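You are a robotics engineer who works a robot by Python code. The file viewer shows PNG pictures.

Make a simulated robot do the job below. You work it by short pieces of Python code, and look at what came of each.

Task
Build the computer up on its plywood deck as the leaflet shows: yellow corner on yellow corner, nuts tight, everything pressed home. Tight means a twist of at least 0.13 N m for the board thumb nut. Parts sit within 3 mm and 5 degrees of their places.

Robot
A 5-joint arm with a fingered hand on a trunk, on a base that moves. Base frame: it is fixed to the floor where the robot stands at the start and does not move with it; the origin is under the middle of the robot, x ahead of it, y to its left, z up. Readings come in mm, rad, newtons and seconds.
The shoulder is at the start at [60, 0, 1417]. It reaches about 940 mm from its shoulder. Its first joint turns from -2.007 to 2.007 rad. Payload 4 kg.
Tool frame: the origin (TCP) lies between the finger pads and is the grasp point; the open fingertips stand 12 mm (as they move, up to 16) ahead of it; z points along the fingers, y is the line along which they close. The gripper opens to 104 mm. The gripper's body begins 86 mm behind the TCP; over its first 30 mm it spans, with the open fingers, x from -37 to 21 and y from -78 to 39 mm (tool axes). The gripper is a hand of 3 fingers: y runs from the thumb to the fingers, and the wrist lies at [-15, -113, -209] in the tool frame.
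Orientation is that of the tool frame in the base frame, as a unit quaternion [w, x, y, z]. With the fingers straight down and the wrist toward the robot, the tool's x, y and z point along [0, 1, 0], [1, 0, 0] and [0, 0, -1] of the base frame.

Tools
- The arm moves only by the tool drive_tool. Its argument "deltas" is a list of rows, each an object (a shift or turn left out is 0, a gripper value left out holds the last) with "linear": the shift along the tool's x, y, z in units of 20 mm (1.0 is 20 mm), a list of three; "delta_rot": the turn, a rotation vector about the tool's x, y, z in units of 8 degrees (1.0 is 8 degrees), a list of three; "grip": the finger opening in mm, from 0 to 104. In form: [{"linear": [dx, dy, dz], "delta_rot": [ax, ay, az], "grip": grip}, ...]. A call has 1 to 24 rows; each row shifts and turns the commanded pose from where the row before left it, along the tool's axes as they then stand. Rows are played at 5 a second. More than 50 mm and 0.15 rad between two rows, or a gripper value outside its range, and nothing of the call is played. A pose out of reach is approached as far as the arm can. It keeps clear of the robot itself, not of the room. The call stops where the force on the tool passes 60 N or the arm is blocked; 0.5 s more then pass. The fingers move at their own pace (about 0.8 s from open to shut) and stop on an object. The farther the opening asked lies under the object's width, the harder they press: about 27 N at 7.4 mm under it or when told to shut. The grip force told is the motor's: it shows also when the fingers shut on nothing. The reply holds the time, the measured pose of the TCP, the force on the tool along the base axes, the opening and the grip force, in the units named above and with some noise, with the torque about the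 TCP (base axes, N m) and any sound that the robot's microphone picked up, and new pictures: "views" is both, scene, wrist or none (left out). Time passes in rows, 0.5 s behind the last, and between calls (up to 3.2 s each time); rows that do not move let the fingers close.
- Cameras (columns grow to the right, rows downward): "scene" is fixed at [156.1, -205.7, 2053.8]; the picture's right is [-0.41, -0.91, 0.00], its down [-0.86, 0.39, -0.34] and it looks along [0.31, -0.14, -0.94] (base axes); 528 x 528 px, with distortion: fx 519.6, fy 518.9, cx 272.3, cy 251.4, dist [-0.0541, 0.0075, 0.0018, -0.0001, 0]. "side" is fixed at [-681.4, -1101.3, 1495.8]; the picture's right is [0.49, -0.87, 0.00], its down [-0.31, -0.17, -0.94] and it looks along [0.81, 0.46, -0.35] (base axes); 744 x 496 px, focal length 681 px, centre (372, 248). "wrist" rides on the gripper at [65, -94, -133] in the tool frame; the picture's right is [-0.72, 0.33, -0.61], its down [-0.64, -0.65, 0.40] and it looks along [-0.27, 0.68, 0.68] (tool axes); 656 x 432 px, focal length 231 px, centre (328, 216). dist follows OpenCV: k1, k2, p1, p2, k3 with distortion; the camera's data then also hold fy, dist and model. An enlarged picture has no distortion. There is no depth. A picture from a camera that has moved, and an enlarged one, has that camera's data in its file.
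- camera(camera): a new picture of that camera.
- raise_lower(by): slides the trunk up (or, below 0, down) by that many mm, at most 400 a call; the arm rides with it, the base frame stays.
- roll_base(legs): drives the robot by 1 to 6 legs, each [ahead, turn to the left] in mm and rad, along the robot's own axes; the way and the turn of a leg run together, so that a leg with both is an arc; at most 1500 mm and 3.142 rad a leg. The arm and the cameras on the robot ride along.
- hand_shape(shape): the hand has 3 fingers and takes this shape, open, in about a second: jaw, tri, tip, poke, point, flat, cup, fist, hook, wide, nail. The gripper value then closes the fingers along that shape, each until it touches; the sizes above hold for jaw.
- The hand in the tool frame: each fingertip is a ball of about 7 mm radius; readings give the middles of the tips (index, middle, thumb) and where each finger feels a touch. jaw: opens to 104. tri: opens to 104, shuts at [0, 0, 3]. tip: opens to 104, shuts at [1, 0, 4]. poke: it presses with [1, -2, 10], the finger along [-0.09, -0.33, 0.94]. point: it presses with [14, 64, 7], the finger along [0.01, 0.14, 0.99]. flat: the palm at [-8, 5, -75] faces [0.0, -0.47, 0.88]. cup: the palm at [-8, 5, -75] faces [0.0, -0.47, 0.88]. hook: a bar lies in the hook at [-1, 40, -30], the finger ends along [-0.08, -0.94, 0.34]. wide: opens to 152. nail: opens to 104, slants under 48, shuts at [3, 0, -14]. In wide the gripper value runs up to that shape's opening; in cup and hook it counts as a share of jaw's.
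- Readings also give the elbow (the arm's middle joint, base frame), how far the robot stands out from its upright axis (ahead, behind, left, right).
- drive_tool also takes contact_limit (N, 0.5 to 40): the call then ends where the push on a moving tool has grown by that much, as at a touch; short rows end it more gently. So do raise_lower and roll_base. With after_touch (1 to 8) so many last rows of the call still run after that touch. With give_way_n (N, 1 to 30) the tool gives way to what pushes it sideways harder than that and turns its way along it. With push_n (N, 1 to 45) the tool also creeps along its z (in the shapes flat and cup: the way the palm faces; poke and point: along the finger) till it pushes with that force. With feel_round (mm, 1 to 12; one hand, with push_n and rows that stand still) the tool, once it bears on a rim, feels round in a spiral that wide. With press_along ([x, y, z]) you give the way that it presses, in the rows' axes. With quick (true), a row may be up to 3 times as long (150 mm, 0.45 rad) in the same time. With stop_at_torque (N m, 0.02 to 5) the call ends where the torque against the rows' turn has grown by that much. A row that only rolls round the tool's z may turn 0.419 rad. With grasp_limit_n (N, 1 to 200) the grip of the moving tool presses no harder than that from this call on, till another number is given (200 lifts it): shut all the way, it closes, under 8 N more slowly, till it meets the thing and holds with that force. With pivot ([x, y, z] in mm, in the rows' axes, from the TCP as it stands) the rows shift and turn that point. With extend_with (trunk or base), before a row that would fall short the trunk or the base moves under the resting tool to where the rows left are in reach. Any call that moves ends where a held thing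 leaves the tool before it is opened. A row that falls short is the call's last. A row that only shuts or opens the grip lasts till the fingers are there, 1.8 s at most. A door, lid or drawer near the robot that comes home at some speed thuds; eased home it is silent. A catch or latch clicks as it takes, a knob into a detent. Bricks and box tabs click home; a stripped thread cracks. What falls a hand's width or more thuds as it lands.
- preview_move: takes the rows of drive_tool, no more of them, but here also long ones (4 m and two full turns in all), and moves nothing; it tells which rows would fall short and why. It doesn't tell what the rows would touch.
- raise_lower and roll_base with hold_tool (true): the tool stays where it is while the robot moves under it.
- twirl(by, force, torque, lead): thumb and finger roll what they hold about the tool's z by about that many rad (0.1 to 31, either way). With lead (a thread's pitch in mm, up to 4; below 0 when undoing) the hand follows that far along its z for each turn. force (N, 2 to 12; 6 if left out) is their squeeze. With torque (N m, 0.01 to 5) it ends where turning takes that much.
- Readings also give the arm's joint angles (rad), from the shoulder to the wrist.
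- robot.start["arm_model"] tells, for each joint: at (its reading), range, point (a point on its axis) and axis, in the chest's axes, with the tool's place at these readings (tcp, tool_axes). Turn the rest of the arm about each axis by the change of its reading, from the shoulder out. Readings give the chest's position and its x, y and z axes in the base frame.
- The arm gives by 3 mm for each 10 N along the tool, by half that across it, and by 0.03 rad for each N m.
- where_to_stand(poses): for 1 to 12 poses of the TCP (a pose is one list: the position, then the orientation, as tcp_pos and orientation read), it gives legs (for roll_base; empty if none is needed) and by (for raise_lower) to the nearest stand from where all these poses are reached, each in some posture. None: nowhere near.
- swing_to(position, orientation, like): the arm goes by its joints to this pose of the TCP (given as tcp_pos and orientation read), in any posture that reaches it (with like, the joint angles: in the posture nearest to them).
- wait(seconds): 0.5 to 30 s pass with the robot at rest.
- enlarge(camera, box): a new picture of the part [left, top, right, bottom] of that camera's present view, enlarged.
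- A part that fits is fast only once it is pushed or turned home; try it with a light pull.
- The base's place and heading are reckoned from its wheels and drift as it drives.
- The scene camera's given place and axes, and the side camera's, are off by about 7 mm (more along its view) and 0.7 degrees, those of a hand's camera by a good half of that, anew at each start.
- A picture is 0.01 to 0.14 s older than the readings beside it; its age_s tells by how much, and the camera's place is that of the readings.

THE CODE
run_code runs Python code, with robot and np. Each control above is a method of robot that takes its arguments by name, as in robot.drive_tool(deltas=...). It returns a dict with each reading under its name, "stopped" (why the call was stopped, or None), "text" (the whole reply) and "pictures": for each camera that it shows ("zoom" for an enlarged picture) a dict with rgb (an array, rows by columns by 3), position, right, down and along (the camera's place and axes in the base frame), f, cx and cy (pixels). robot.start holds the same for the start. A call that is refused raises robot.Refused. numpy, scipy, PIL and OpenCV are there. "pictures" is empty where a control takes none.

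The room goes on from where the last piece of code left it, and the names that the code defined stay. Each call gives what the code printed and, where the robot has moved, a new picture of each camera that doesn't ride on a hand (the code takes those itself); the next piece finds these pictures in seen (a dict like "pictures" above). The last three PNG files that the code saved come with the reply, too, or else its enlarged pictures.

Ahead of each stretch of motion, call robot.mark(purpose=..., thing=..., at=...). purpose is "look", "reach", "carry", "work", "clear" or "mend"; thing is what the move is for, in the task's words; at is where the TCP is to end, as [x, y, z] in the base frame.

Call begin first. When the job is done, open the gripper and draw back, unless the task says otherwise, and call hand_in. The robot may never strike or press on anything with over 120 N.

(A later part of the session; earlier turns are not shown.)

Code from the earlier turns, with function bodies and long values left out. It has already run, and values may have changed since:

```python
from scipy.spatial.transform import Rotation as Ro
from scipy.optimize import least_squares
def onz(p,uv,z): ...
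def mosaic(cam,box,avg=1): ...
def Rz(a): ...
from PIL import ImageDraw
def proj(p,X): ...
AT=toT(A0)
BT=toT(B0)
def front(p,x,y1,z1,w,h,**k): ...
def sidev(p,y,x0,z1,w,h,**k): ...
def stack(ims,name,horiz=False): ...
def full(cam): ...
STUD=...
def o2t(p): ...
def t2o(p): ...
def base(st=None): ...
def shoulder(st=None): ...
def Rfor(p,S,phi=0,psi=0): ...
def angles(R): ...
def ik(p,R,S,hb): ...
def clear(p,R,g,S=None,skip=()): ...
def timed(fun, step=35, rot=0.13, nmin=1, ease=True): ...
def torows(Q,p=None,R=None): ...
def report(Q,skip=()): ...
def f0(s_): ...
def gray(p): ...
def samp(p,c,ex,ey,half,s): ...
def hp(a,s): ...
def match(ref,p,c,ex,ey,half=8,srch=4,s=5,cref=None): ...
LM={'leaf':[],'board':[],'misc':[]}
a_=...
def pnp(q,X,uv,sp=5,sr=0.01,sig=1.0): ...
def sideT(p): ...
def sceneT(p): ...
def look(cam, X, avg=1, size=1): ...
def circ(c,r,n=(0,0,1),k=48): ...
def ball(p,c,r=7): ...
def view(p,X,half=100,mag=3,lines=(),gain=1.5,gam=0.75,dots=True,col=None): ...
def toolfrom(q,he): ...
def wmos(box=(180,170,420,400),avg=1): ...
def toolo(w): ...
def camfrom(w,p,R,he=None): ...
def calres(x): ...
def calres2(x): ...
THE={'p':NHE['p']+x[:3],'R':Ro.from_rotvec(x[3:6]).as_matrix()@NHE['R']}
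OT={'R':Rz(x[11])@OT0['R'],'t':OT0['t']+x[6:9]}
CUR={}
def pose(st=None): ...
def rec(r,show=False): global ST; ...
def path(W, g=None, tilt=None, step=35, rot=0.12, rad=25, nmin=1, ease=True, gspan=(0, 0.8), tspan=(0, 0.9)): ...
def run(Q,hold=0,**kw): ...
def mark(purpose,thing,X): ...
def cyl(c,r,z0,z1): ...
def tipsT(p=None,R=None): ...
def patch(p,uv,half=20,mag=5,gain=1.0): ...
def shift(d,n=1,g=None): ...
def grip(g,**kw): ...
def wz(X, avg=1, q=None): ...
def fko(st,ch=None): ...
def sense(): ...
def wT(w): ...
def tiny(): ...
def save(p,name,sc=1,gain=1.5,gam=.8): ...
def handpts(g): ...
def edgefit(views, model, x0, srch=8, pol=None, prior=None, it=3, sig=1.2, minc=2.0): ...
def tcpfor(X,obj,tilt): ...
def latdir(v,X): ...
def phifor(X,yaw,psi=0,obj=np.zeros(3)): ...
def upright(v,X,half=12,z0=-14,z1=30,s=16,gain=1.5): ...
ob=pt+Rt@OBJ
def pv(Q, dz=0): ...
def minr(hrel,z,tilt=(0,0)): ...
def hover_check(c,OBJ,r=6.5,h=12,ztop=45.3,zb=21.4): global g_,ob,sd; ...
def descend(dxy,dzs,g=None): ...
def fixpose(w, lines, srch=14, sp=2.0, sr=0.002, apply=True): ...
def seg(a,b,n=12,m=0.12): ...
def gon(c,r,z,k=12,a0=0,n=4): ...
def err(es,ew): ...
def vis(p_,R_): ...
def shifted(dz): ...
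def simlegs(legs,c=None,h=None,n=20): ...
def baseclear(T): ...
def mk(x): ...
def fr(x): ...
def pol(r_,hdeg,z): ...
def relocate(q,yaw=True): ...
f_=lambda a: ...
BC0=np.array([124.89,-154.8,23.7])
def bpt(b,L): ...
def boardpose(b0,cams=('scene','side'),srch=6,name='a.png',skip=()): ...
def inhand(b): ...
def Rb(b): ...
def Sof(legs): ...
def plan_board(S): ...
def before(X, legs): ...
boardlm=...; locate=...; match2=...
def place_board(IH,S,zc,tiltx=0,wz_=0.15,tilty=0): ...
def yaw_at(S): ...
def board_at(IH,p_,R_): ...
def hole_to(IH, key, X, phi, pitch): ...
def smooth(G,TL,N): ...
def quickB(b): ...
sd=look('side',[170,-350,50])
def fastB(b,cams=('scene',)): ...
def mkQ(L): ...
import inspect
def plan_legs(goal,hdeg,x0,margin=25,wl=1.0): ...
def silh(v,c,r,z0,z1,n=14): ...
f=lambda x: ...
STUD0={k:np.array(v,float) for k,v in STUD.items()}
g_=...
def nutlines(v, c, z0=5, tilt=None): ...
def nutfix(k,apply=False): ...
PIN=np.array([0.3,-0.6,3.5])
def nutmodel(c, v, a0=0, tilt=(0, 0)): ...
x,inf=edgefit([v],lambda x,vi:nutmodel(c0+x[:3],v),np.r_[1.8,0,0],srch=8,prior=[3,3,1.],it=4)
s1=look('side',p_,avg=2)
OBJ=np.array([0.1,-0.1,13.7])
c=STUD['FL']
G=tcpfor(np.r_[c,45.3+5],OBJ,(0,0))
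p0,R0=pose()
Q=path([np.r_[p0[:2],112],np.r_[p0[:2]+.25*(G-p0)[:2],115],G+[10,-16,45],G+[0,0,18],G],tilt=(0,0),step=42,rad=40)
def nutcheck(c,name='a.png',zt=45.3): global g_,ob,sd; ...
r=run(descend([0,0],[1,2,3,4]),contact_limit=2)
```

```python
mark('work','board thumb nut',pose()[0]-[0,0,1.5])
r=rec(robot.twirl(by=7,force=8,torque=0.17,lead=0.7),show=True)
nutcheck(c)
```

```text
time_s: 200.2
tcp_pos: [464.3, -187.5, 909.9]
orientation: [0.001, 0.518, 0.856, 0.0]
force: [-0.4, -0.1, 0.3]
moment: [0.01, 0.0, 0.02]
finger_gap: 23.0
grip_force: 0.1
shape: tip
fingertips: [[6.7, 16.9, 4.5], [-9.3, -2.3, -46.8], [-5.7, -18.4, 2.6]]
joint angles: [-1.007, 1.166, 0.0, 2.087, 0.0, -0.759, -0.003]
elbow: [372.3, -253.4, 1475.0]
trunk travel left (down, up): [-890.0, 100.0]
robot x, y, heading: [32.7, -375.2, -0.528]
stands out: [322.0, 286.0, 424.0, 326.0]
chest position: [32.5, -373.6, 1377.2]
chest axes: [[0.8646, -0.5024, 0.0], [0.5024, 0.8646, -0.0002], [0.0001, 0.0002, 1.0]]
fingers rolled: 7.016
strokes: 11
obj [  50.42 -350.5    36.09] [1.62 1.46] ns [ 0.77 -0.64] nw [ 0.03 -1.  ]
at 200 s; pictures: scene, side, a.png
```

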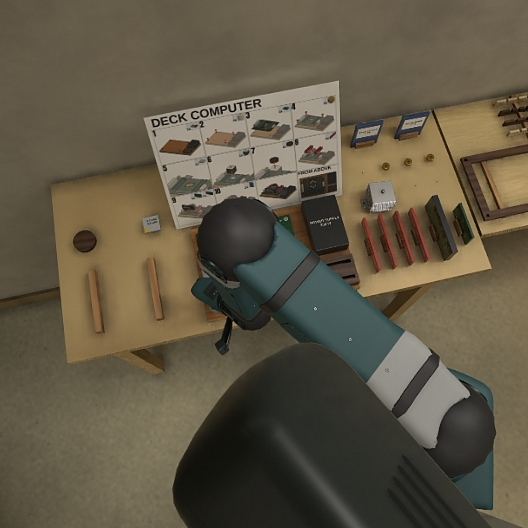

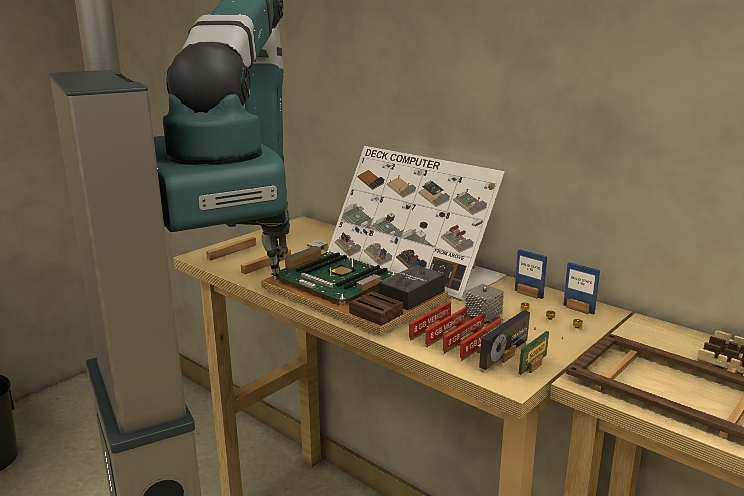

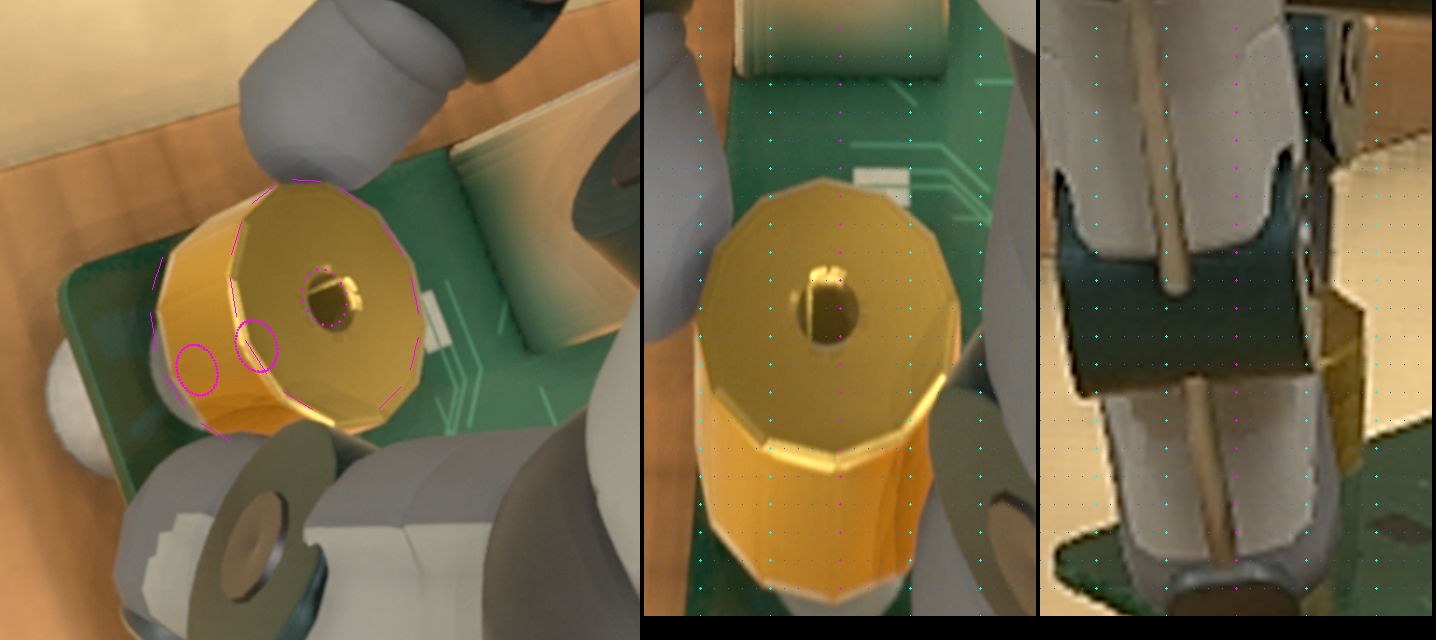

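```python
SD0=sd
r=rec(robot.twirl(by=10,force=10,torque=0.17,lead=0.7),show=True)
nutcheck(c)
```

```text
time_s: 232.4
tcp_pos: [465.5, -187.2, 908.5]
orientation: [0.001, 0.518, 0.856, 0.0]
force: [0.2, -0.8, -0.3]
mean force: [0.05, -0.16, 0.03]
moment: [0.02, -0.01, -0.01]
finger_gap: 23.9
grip_force: 0.1
shape: tip
fingertips: [[5.8, 17.3, 4.2], [-8.1, -2.7, -47.3], [-5.7, -18.4, 2.6]]
joint angles: [-1.007, 1.171, 0.0, 2.086, 0.0, -0.761, -0.003]
elbow: [374.1, -256.1, 1476.0]
trunk travel left (down, up): [-890.0, 100.0]
robot x, y, heading: [32.7, -375.2, -0.528]
stands out: [322.0, 286.0, 424.0, 326.0]
chest position: [32.5, -373.6, 1377.2]
chest axes: [[0.8646, -0.5024, 0.0], [0.5024, 0.8646, -0.0002], [0.0001, 0.0002, 1.0]]
fingers rolled: 9.948
strokes: 15
obj [  49.33 -351.34   34.24] [0.53 0.62] ns [ 0.77 -0.64] nw [ 0.02 -1.  ]
at 232 s; pictures: scene, side, a.png
```

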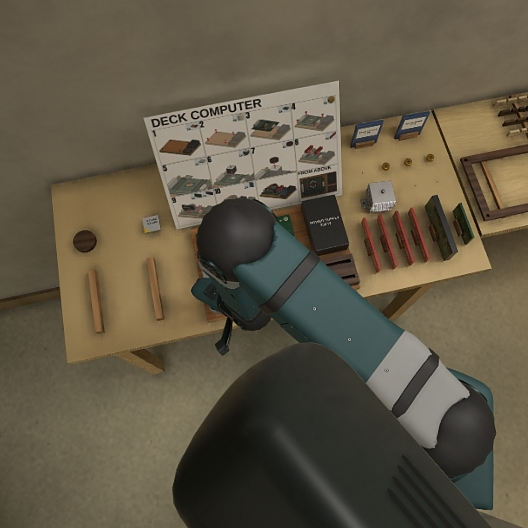

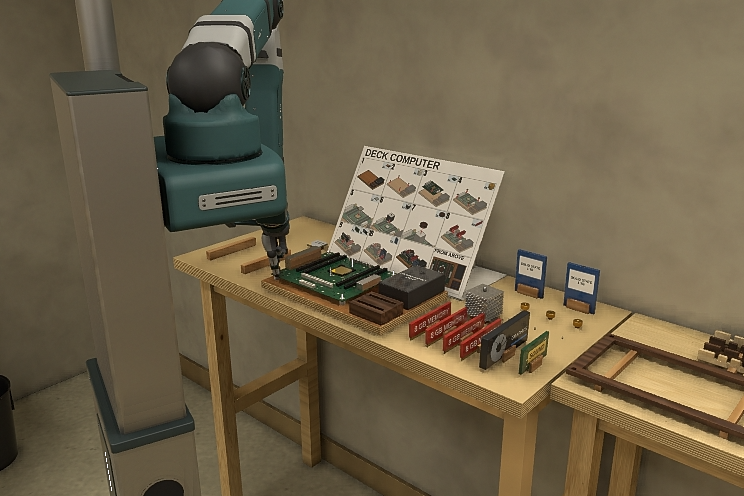

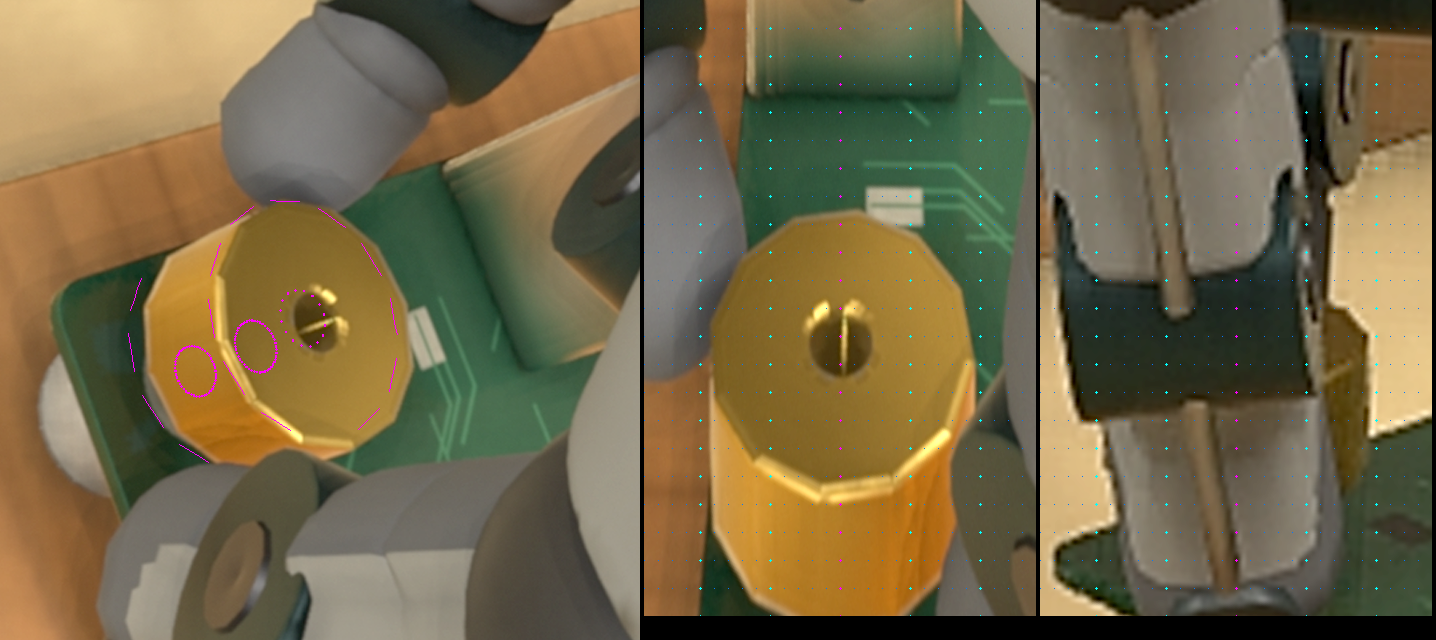

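```python
SD1=sd
r=rec(robot.twirl(by=12,force=10,torque=0.17,lead=0.3),show=True)
nutcheck(c)
```

```text
time_s: 267.2
tcp_pos: [460.2, -181.3, 906.9]
orientation: [0.012, 0.493, 0.87, -0.007]
force: [0.6, 0.0, -0.9]
moment: [0.01, 0.01, 0.04]
finger_gap: 26.2
grip_force: 0.0
shape: tip
fingertips: [[0.1, 20.6, 4.2], [-8.7, -3.4, -46.5], [0.3, -22.8, 3.3]]
joint angles: [-1.031, 1.169, 0.0, 2.087, 0.0, -0.761, -0.045]
elbow: [370.1, -245.3, 1477.6]
trunk travel left (down, up): [-890.0, 100.0]
robot x, y, heading: [32.7, -375.2, -0.528]
stands out: [311.0, 286.0, 428.0, 326.0]
chest position: [32.5, -373.5, 1377.2]
chest axes: [[0.8646, -0.5024, 0.0001], [0.5024, 0.8646, -0.0003], [0.0001, 0.0003, 1.0]]
fingers rolled: 1.641
strokes: 2
stopped: it turns too hard, or the strokes slip, at about 0.02 N m
obj [  43.63 -344.84   34.64] [-5.17  7.11] ns [ 0.77 -0.63] nw [ 0.06 -1.  ]
at 267 s; pictures: scene, side, a.png
```

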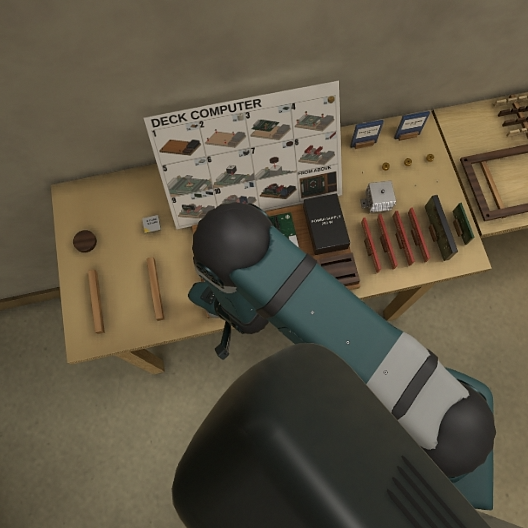

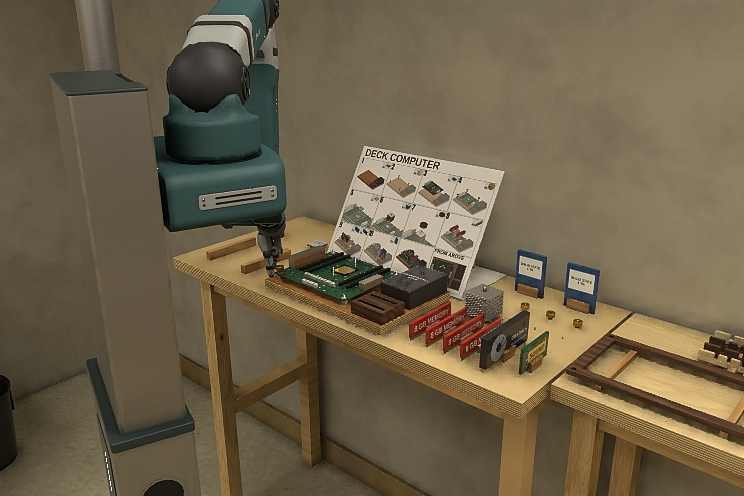

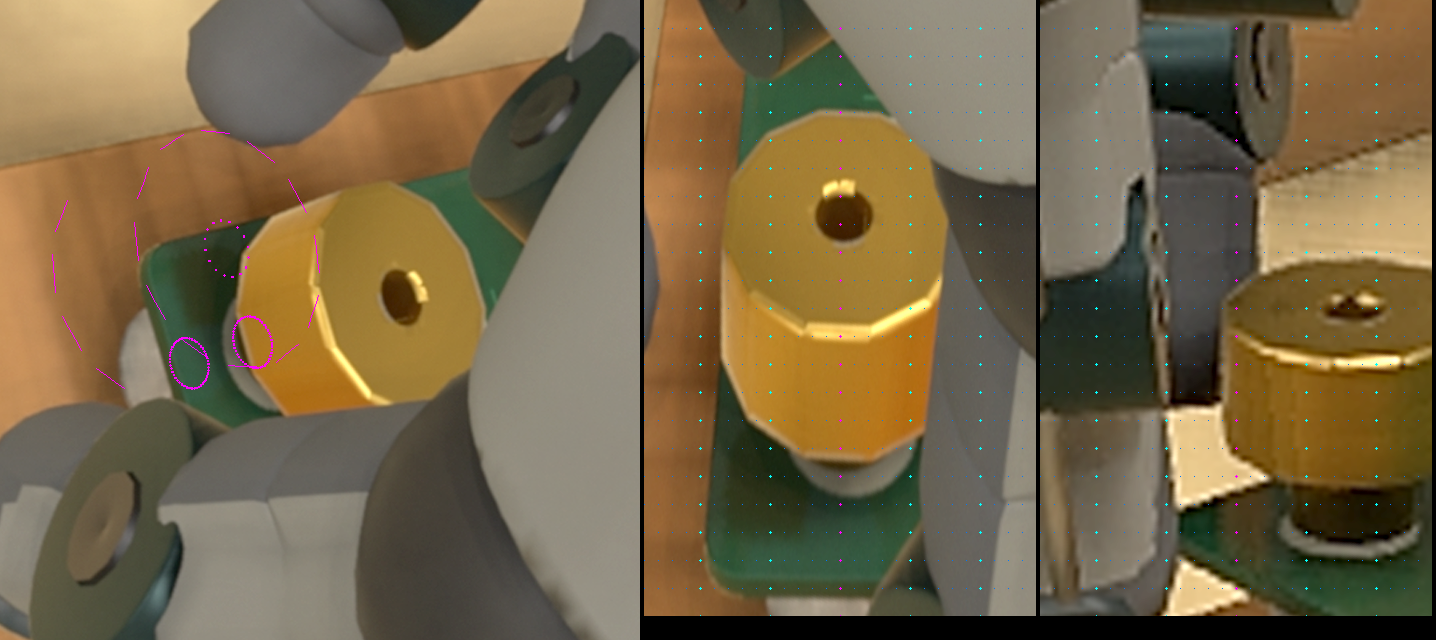

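```python
A3=sceneT(mosaic('scene',[130,80,430,335],1));B3=sideT(mosaic('side',[240,140,520,345],1));gray(A3);gray(B3)
DL=[('psu',[181,-645,66],14),('bay',[44,-680,48],8),('bay2',[82,-610,48],8),('bay3',[44,-610,48],8),('bay4',[82,-680,48],8),('deckFL',[21,-331,21.4],6),('deckFR',[21,-689,21.4],6),('psuFL',[116,-603,66],6),('psuBR',[246,-686,66],6)]
def deckpose(views,x0,srch=6):
    # x: shift and turn (centirad) of the deck from its start place, about (135,-510)
    mv=lambda x,P:np.r_[(np.array(P[:2])-[135,-510])@Rz(x[2]/100)[:2,:2].T+[135,-510]+x[:2],P[2]]
    x=np.array(x0,float)
    for it in range(2):
        ob_=[]
        for nm,c_,hf in DL:
            for ref,new in views:
                Rr=Rz(x[2]/100);ex=np.array([0,-1.,0]);ey=np.array([-1.,0,0])
                m=match2(ref,np.array(c_,float),ex,ey,new,mv(x,c_),Rr@ex,Rr@ey,hf,srch if it==0 else 2.5)
                if m and m[0]>.8: ob_.append((nm,c_,onz(new,m[1],c_[2])))
        s_=least_squares(lambda x:np.concatenate([(mv(x,c_)-o)[:2] for nm,c_,o in ob_]),x,loss='cauchy',f_scale=.4);x=s_.x
    print('deck',x,np.degrees(x[2]/100),[o[0] for o in ob_],abs(s_.fun).round(1).max());return x
xd=deckpose([(AT,A3),(BT,B3)],[6,0,-2],srch=10)
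o_=[]
for l in LM['leaf'][::12]:
    m=match(AT,A3,l[0],l[1],l[2],l[3],4)
    if m and m[0]>.85:o_.append(m[2])
print('leaflet',np.median(o_,0),len(o_))
save(A3,'a.png',0.8);save(B3,'b.png',0.9)
```

```text
deck [ 5.31 -4.03 -2.09] -1.197735404430626 ['psu', 'psu', 'bay', 'bay', 'bay2', 'bay2', 'bay3', 'bay4', 'bay4', 'deckFR', 'psuFL'] 0.2
leaflet [-0.02  0.03] 15
at 267 s; pictures: a.png, b.png
```

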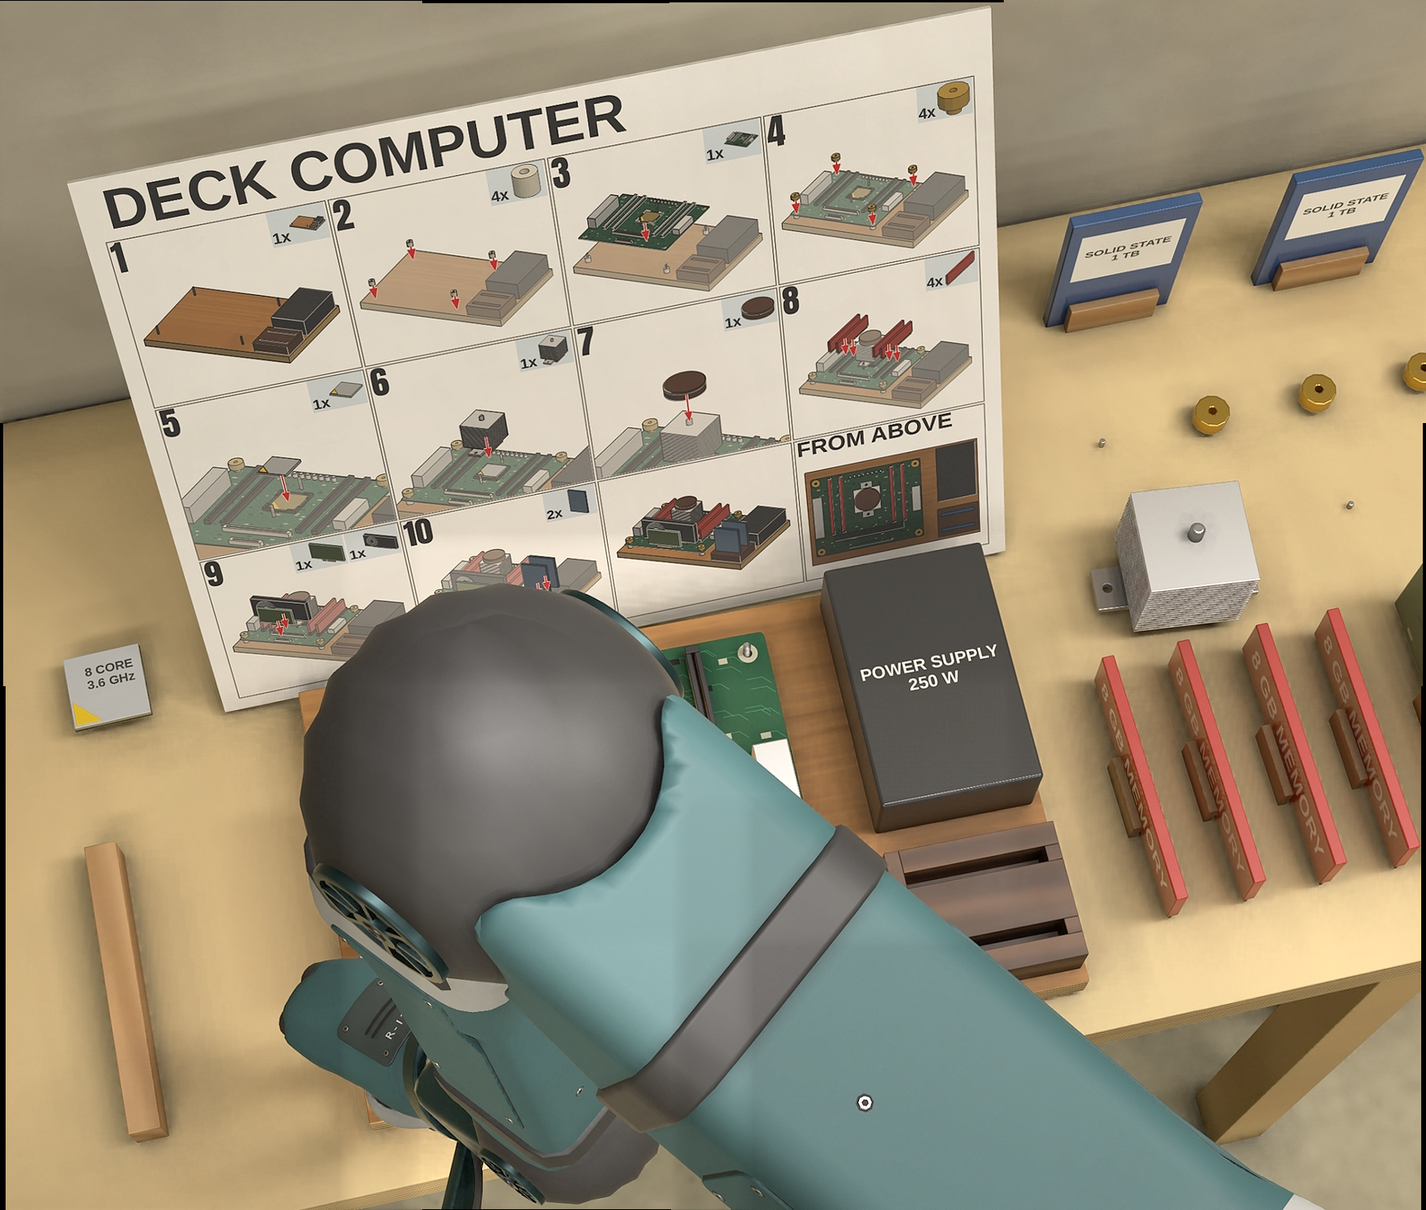

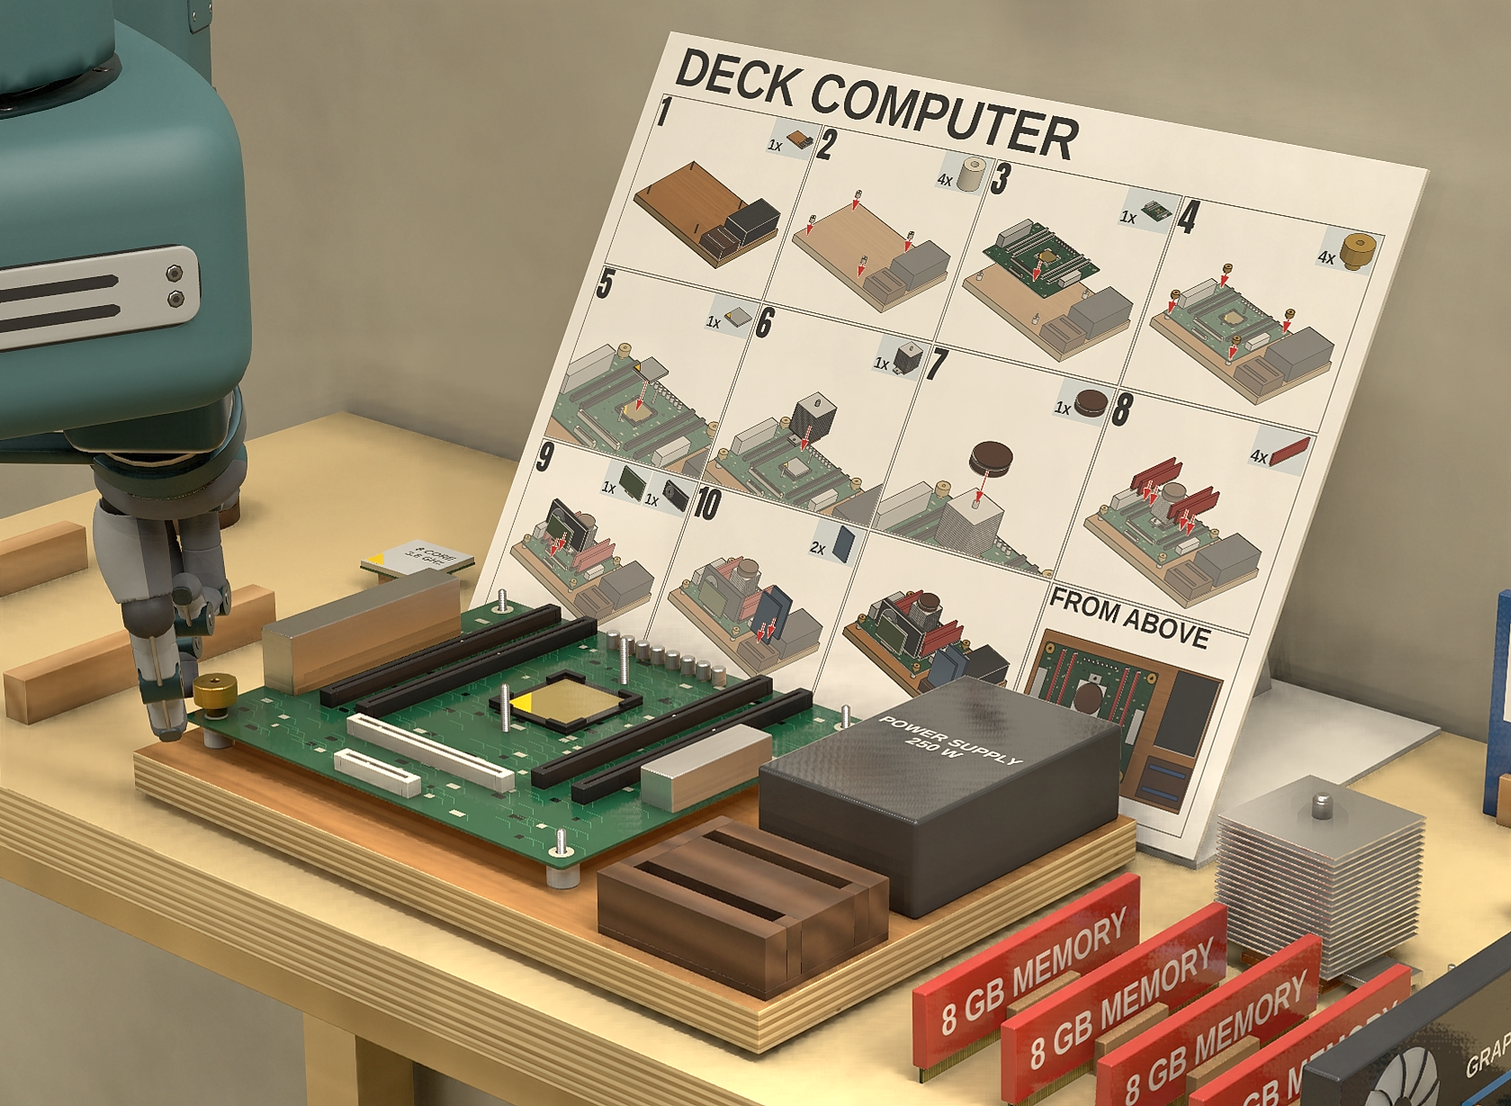

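```python
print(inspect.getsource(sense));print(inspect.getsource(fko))
def deckmv(x,P): return np.r_[(np.array(P[:2])-[135,-510])@Rz(x[2]/100)[:2,:2].T+[135,-510]+x[:2],list(P[2:])]
for k in STUD0: STUD[k]=deckmv(xd,STUD0[k])[:2]
print(STUD)
m_=np.mean(list(STUD.values()),0);B=np.r_[m_+[0,-.5],35.7,0,0,np.degrees(xd[2]/100)]
def boardfit(b0,views,srch=3):
    b=np.array(b0,float);ob_=[]
    for c_,ex,ey,hf,cr,exr,eyr in boardlm(b):
        for ref,new in views:
            m=match2(ref,cr,exr,eyr,new,c_,ex,ey,hf,srch)
            if m and m[0]>.8: ob_.append((cr-BC0,new,m[1]))
    f=lambda x:np.concatenate([proj(v,bpt(np.r_[x[:2],b[2:5],x[2]],L))-uv for L,v,uv in ob_])
    s_=least_squares(f,b[[0,1,5]],loss='cauchy',f_scale=.7);b[[0,1,5]]=s_.x
    print('board',b,len(ob_),np.median(abs(s_.fun)).round(2));return b
B=boardfit(B,[(AT,A3),(BT,B3)]);print(m_)
w=wmos((0,60,420,432));q=locate(w,groups=('leaf','board'),srch=5)
pt,Rt=toolfrom(q,THE);print('vis',pt,pt-pose()[0],np.degrees(Ro.from_matrix(Rt@pose()[1].T).as_rotvec()))
im=save(q,None,0.5,1.0,1);d=ImageDraw.Draw(im)
for uv in q['obs'][1]*0.5: d.ellipse([uv[0]-3,uv[1]-3,uv[0]+3,uv[1]+3],outline=(255,0,255))
for L in cyl(STUD['FL'],9.2,40.7,50.8): d.line([tuple(x) for x in proj(q,L)*.5],fill=(0,255,255))
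im.save('a.png')
s1=look('side',[*STUD['FL'],42],avg=3);upright(s1,[*STUD['FL'],35.7],half=14,z0=-6,z1=22,s=24).save('b.png')
```

```text
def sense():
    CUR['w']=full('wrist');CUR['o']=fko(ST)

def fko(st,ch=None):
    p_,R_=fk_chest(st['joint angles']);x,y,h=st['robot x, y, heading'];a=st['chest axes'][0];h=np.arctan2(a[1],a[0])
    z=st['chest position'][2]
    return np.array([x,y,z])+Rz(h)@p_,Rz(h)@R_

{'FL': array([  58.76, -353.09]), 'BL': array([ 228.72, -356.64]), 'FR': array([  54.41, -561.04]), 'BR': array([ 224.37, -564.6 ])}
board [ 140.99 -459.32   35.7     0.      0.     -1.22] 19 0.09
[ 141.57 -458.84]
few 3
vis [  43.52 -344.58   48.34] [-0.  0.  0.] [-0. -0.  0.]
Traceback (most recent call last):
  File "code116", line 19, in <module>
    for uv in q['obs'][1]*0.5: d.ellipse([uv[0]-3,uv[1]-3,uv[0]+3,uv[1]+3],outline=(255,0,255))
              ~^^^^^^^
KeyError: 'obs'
at 267 s; pictures: 1682_zoom.png, 1683_zoom.png, 1684_zoom.png
```

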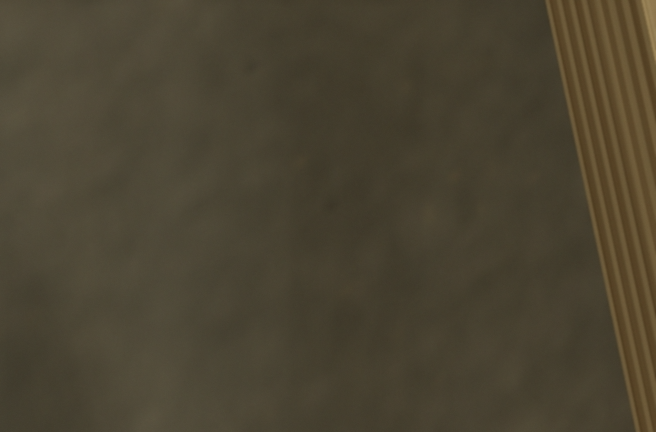

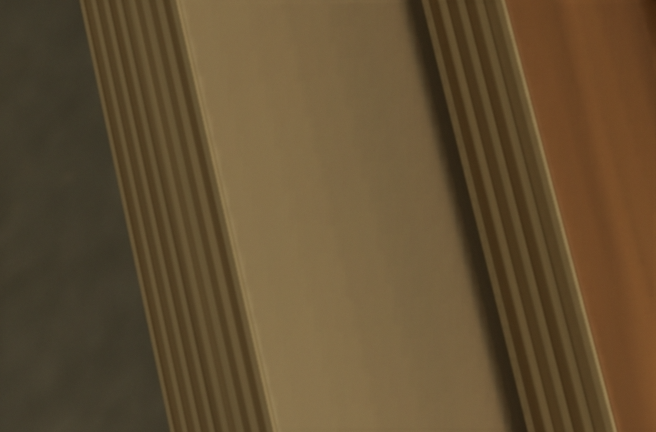

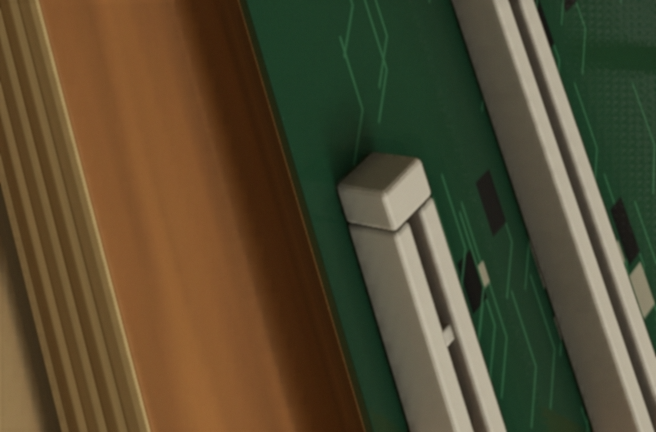

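```python
c=STUD['FL']
s1=look('side',[*c,42],avg=3);v=wz([*c,46],avg=2);TP=tipsT()
def nutfit(v,c0,free=(0,1,2),srch=8,pr=(3,3,1.)):
    best=None
    for a0 in (0,.13,.26,.39):
        x,inf=edgefit([v],lambda x,vi:nutmodel(c0+x[:3],v,a0+x[3]/30),np.zeros(4),srch=srch,prior=[*pr,4],it=4)
        if best is None or inf[1]>best[2][1]: best=(x,a0+x[3]/30,inf)
    return c0+best[0][:3],best[1],best[2]
cs,a_,inf=nutfit(s1,np.r_[c,50.8],srch=4,pr=(.05,.05,3));print('side',cs,np.degrees(a_)%30,inf)
cw,aw,inf=nutfit(v,np.r_[c,50.8],srch=20,pr=(5,5,.05));print('wrist',cw-np.r_[c,0],np.degrees(aw)%30,inf)
stack([upright(s1,[*c,35.7],half=14,z0=-6,z1=22,s=22),view(s1,TP[2]+[5,-5,5],60,5,[ball(s1,TP[2],7.8),np.vstack(nutmodel(cs,s1,a_))]),view(v,cw,130,2.4,[np.vstack(nutmodel(cw,v,aw))])],'a.png',True)
```

```text
Traceback (most recent call last):
  File "code117", line 9, in <module>
    cs,a_,inf=nutfit(s1,np.r_[c,50.8],srch=4,pr=(.05,.05,3));print('side',cs,np.degrees(a_)%30,inf)
              ~~~~~~^^^^^^^^^^^^^^^^^^^^^^^^^^^^^^^^^^^^^^^^
  File "code117", line 6, in nutfit
    x,inf=edgefit([v],lambda x,vi:nutmodel(c0+x[:3],v,a0+x[3]/30),np.zeros(4),srch=srch,prior=[*pr,4],it=4)
          ~~~~~~~^^^^^^^^^^^^^^^^^^^^^^^^^^^^^^^^^^^^^^^^^^^^^^^^^^^^^^^^^^^^^^^^^^^^^^^^^^^^^^^^^^^^^^^^^^
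  File "code34", line 20, in edgefit
    s_=least_squares(f,x,loss='cauchy',f_scale=.7,diff_step=None);x=s_.x
  File "code34", line 18, in f
    r_=np.array([(UV[a][b][c]-d)@e for a,b,c,d,e in obs])
                  ~~~~~~~~^^^
IndexError: index 3 is out of bounds for axis 0 with size 3
at 267 s; pictures: 1687_zoom.png, 1688_zoom.png, 1689_zoom.png
```

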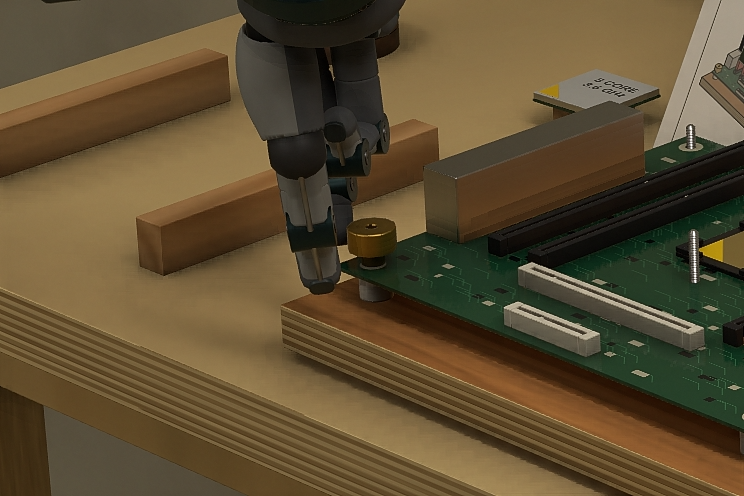

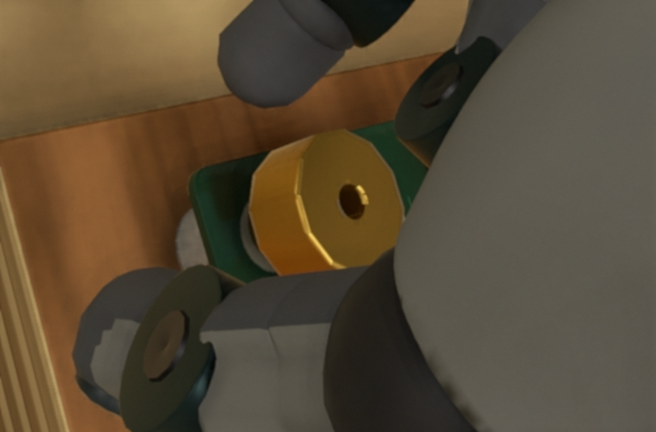

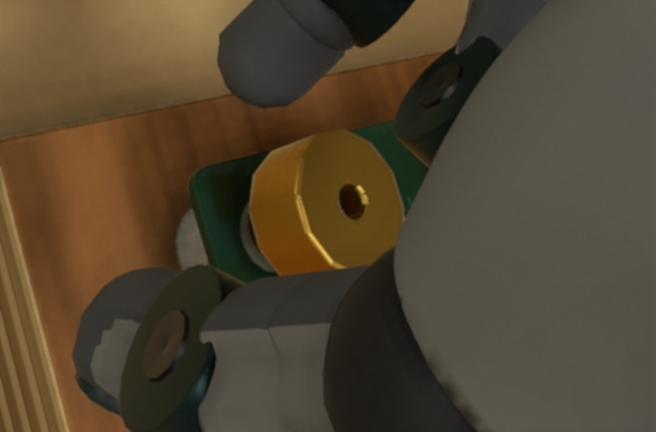

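```python
def nutmodel(c,v,a0=0,tilt=(0,0),da=0):
    d=v['position'][:2]-c[:2];d=d/np.linalg.norm(d);Rr=Ro.from_rotvec([tilt[0],tilt[1],0]).as_matrix()@Rz(da)
    ang=np.arctan2(d[1],d[0]);ang=np.round(ang/.2)*.2;d=np.array([np.cos(ang),np.sin(ang)])
    top_=gon([0,0],9.3,0,a0=a0,n=4);bot=gon([0,0],9.3,-10.1,a0=a0,n=4)
    return [c+L@Rr.T for L in top_+[L for L in bot if L.mean(0)[:2]@v.setdefault('dn',d)>4]+[circ([0,0,-.3],2.15,k=16)]]
def nutfit(v,c0,srch=8,pr=(3,3,1.)):
    best=None
    for a0 in (0,.13,.26,.39):
        x,inf=edgefit([v],lambda x,vi:nutmodel(c0+x[:3],v,a0,da=x[3]/30),np.zeros(4),srch=srch,prior=[*pr,4],it=4)
        if best is None or inf[1]>best[2][1]: best=(x,a0+x[3]/30,inf)
    return c0+best[0][:3],best[1],best[2]
cs,a_,inf=nutfit(s1,np.r_[c,50.8],srch=4,pr=(.05,.05,3));print('side',cs,np.degrees(a_)%30,inf)
cw,aw,inf=nutfit(v,np.r_[c,50.8],srch=20,pr=(5,5,.05));print('wrist',cw-np.r_[c,0],np.degrees(aw)%30,inf)
stack([upright(s1,[*c,35.7],half=14,z0=-6,z1=22,s=22),view(s1,TP[2]+[5,-5,5],60,5,[ball(s1,TP[2],7.8),np.vstack(nutmodel(cs,s1,a_))]),view(v,cw,130,2.4,[np.vstack(nutmodel(cw,v,aw))])],'a.png',True)
```

```text
side [  58.76 -353.09   51.18] 6.509534283174443 (76, 45, 0.73)
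wrist [ 0.35  0.87 50.79] 12.6435270642883 (73, 48, 0.69)
at 267 s; pictures: a.png
```

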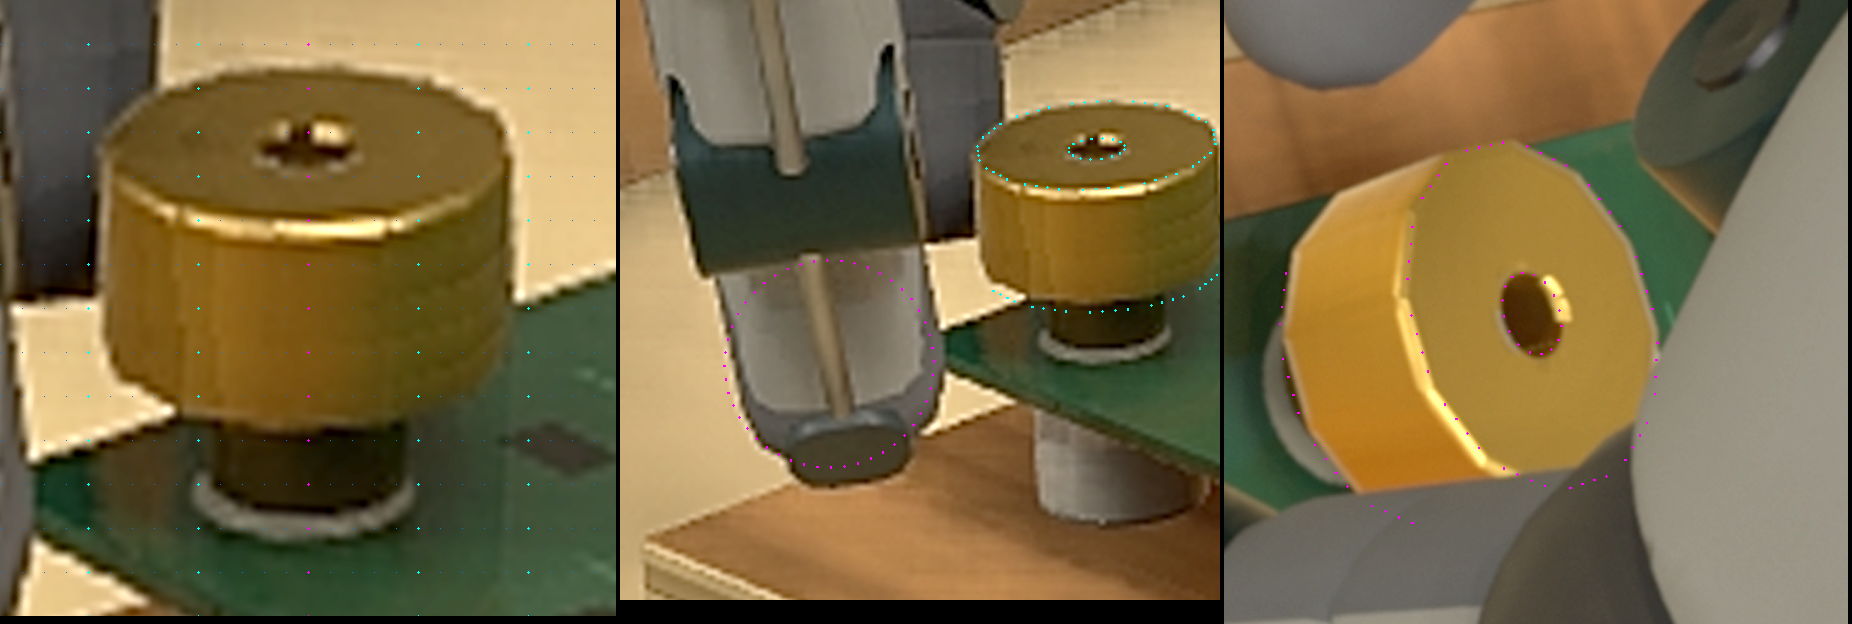

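```python
OT['t']=OT['t']+[-.3,-.7,-.3]
G=tcpfor(np.r_[c,46.6],PIN,(0,0));S=shoulder();p0,R0=pose()
mark('mend','board thumb nut',G)
R1=Rfor(G,S,0,0);dr=Ro.from_matrix(R0.T@R1).as_rotvec()
Q=[(p0+(G-p0)*s_,R0@Ro.from_rotvec(dr*s_).as_matrix(),None) for s_ in (.35,.8,1.)]
run(Q,hold=1)
def nutrel(c,ztop=51.,name='a.png'):
    p_,R_=pose();v=wz([*c,ztop-4],avg=2);cw,aw,inf=nutfit(v,np.r_[c,ztop],srch=20,pr=(5,5,.05));s1=look('side',[*c,ztop-4],avg=2);TP=tipsT()
    print('nut top in tool',R_.T@(cw-p_),'off',cw[:2]-c,'ang',round(np.degrees(aw)%30,1),inf,'ypp',np.degrees(angles(R_)))
    stack([view(s1,[*c,ztop-4],70,4.5,[ball(s1,TP[2],7.8),ball(s1,TP[0],6.8),circ([*c,ztop],9.2)]),view(v,cw,170,1.9,[np.vstack(nutmodel(cw,v,aw))])],name,True)
    return cw,aw
cw,aw=nutrel(c)
```

```text
T [  58.54 -353.39   50.32] ypp [36.57  0.17  0.35] F [ 0.21  0.55 -0.1 ] gap 26.2 gf 0.0
nut top in tool [-0.33  0.34 -0.68] off [ 0.25 -0.37] ang 12.9 (84, 51, 0.95) ypp [36.57  0.17  0.35]
at 268 s; pictures: scene, side, a.png
```

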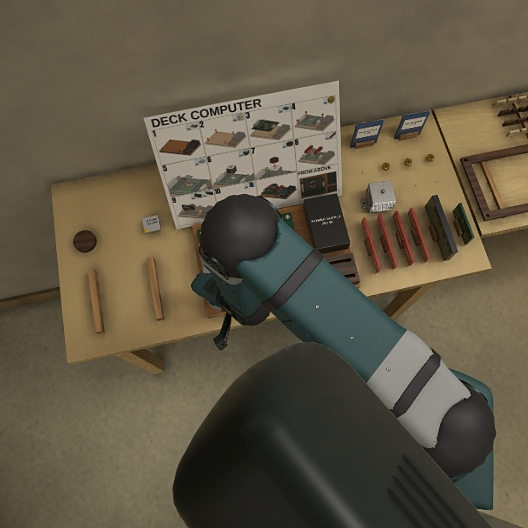

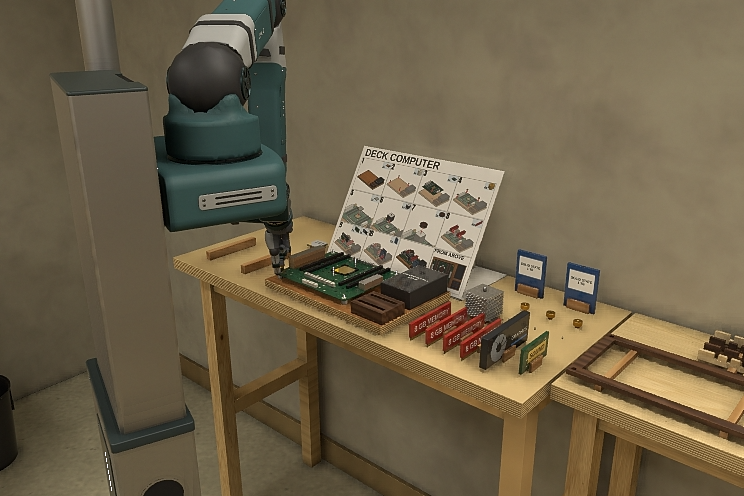

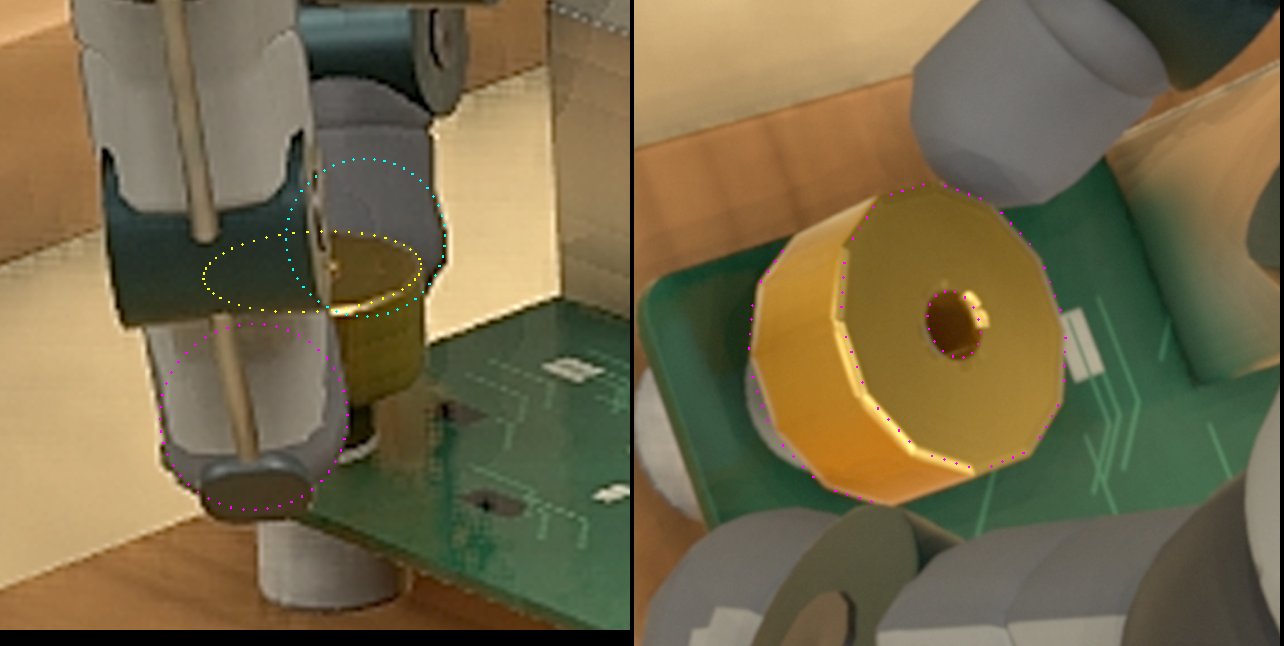

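```python
mark('work','board thumb nut',pose()[0])
r=rec(robot.twirl(by=3,force=12,lead=0.7),show=True)
cw,aw=nutrel(c)
```

```text
time_s: 280.9
tcp_pos: [472.9, -191.3, 911.2]
orientation: [-0.002, 0.527, 0.85, -0.001]
force: [-0.3, 0.1, -0.8]
mean force: [1.24, 1.23, 0.0]
moment: [-0.02, 0.03, 0.0]
finger_gap: 16.0
grip_force: 0.0
shape: tip
fingertips: [[7.2, 14.9, 5.0], [-8.4, -3.2, -47.1], [-6.3, -19.2, 2.5]]
joint angles: [-0.991, 1.161, 0.0, 2.073, 0.0, -0.731, 0.005]
elbow: [373.8, -258.5, 1477.7]
trunk travel left (down, up): [-890.0, 100.0]
robot x, y, heading: [32.7, -375.2, -0.528]
stands out: [332.0, 286.0, 423.0, 326.0]
chest position: [32.5, -373.6, 1377.2]
chest axes: [[0.8646, -0.5024, 0.0], [0.5024, 0.8646, -0.0002], [0.0001, 0.0002, 1.0]]
fingers rolled: 2.967
strokes: 5
nut top in tool [-0.59  0.82  1.58] off [ 0.33 -0.64] ang 16.3 (84, 56, 0.68) ypp [36.57  0.17  0.41]
at 281 s; pictures: scene, side, a.png
```

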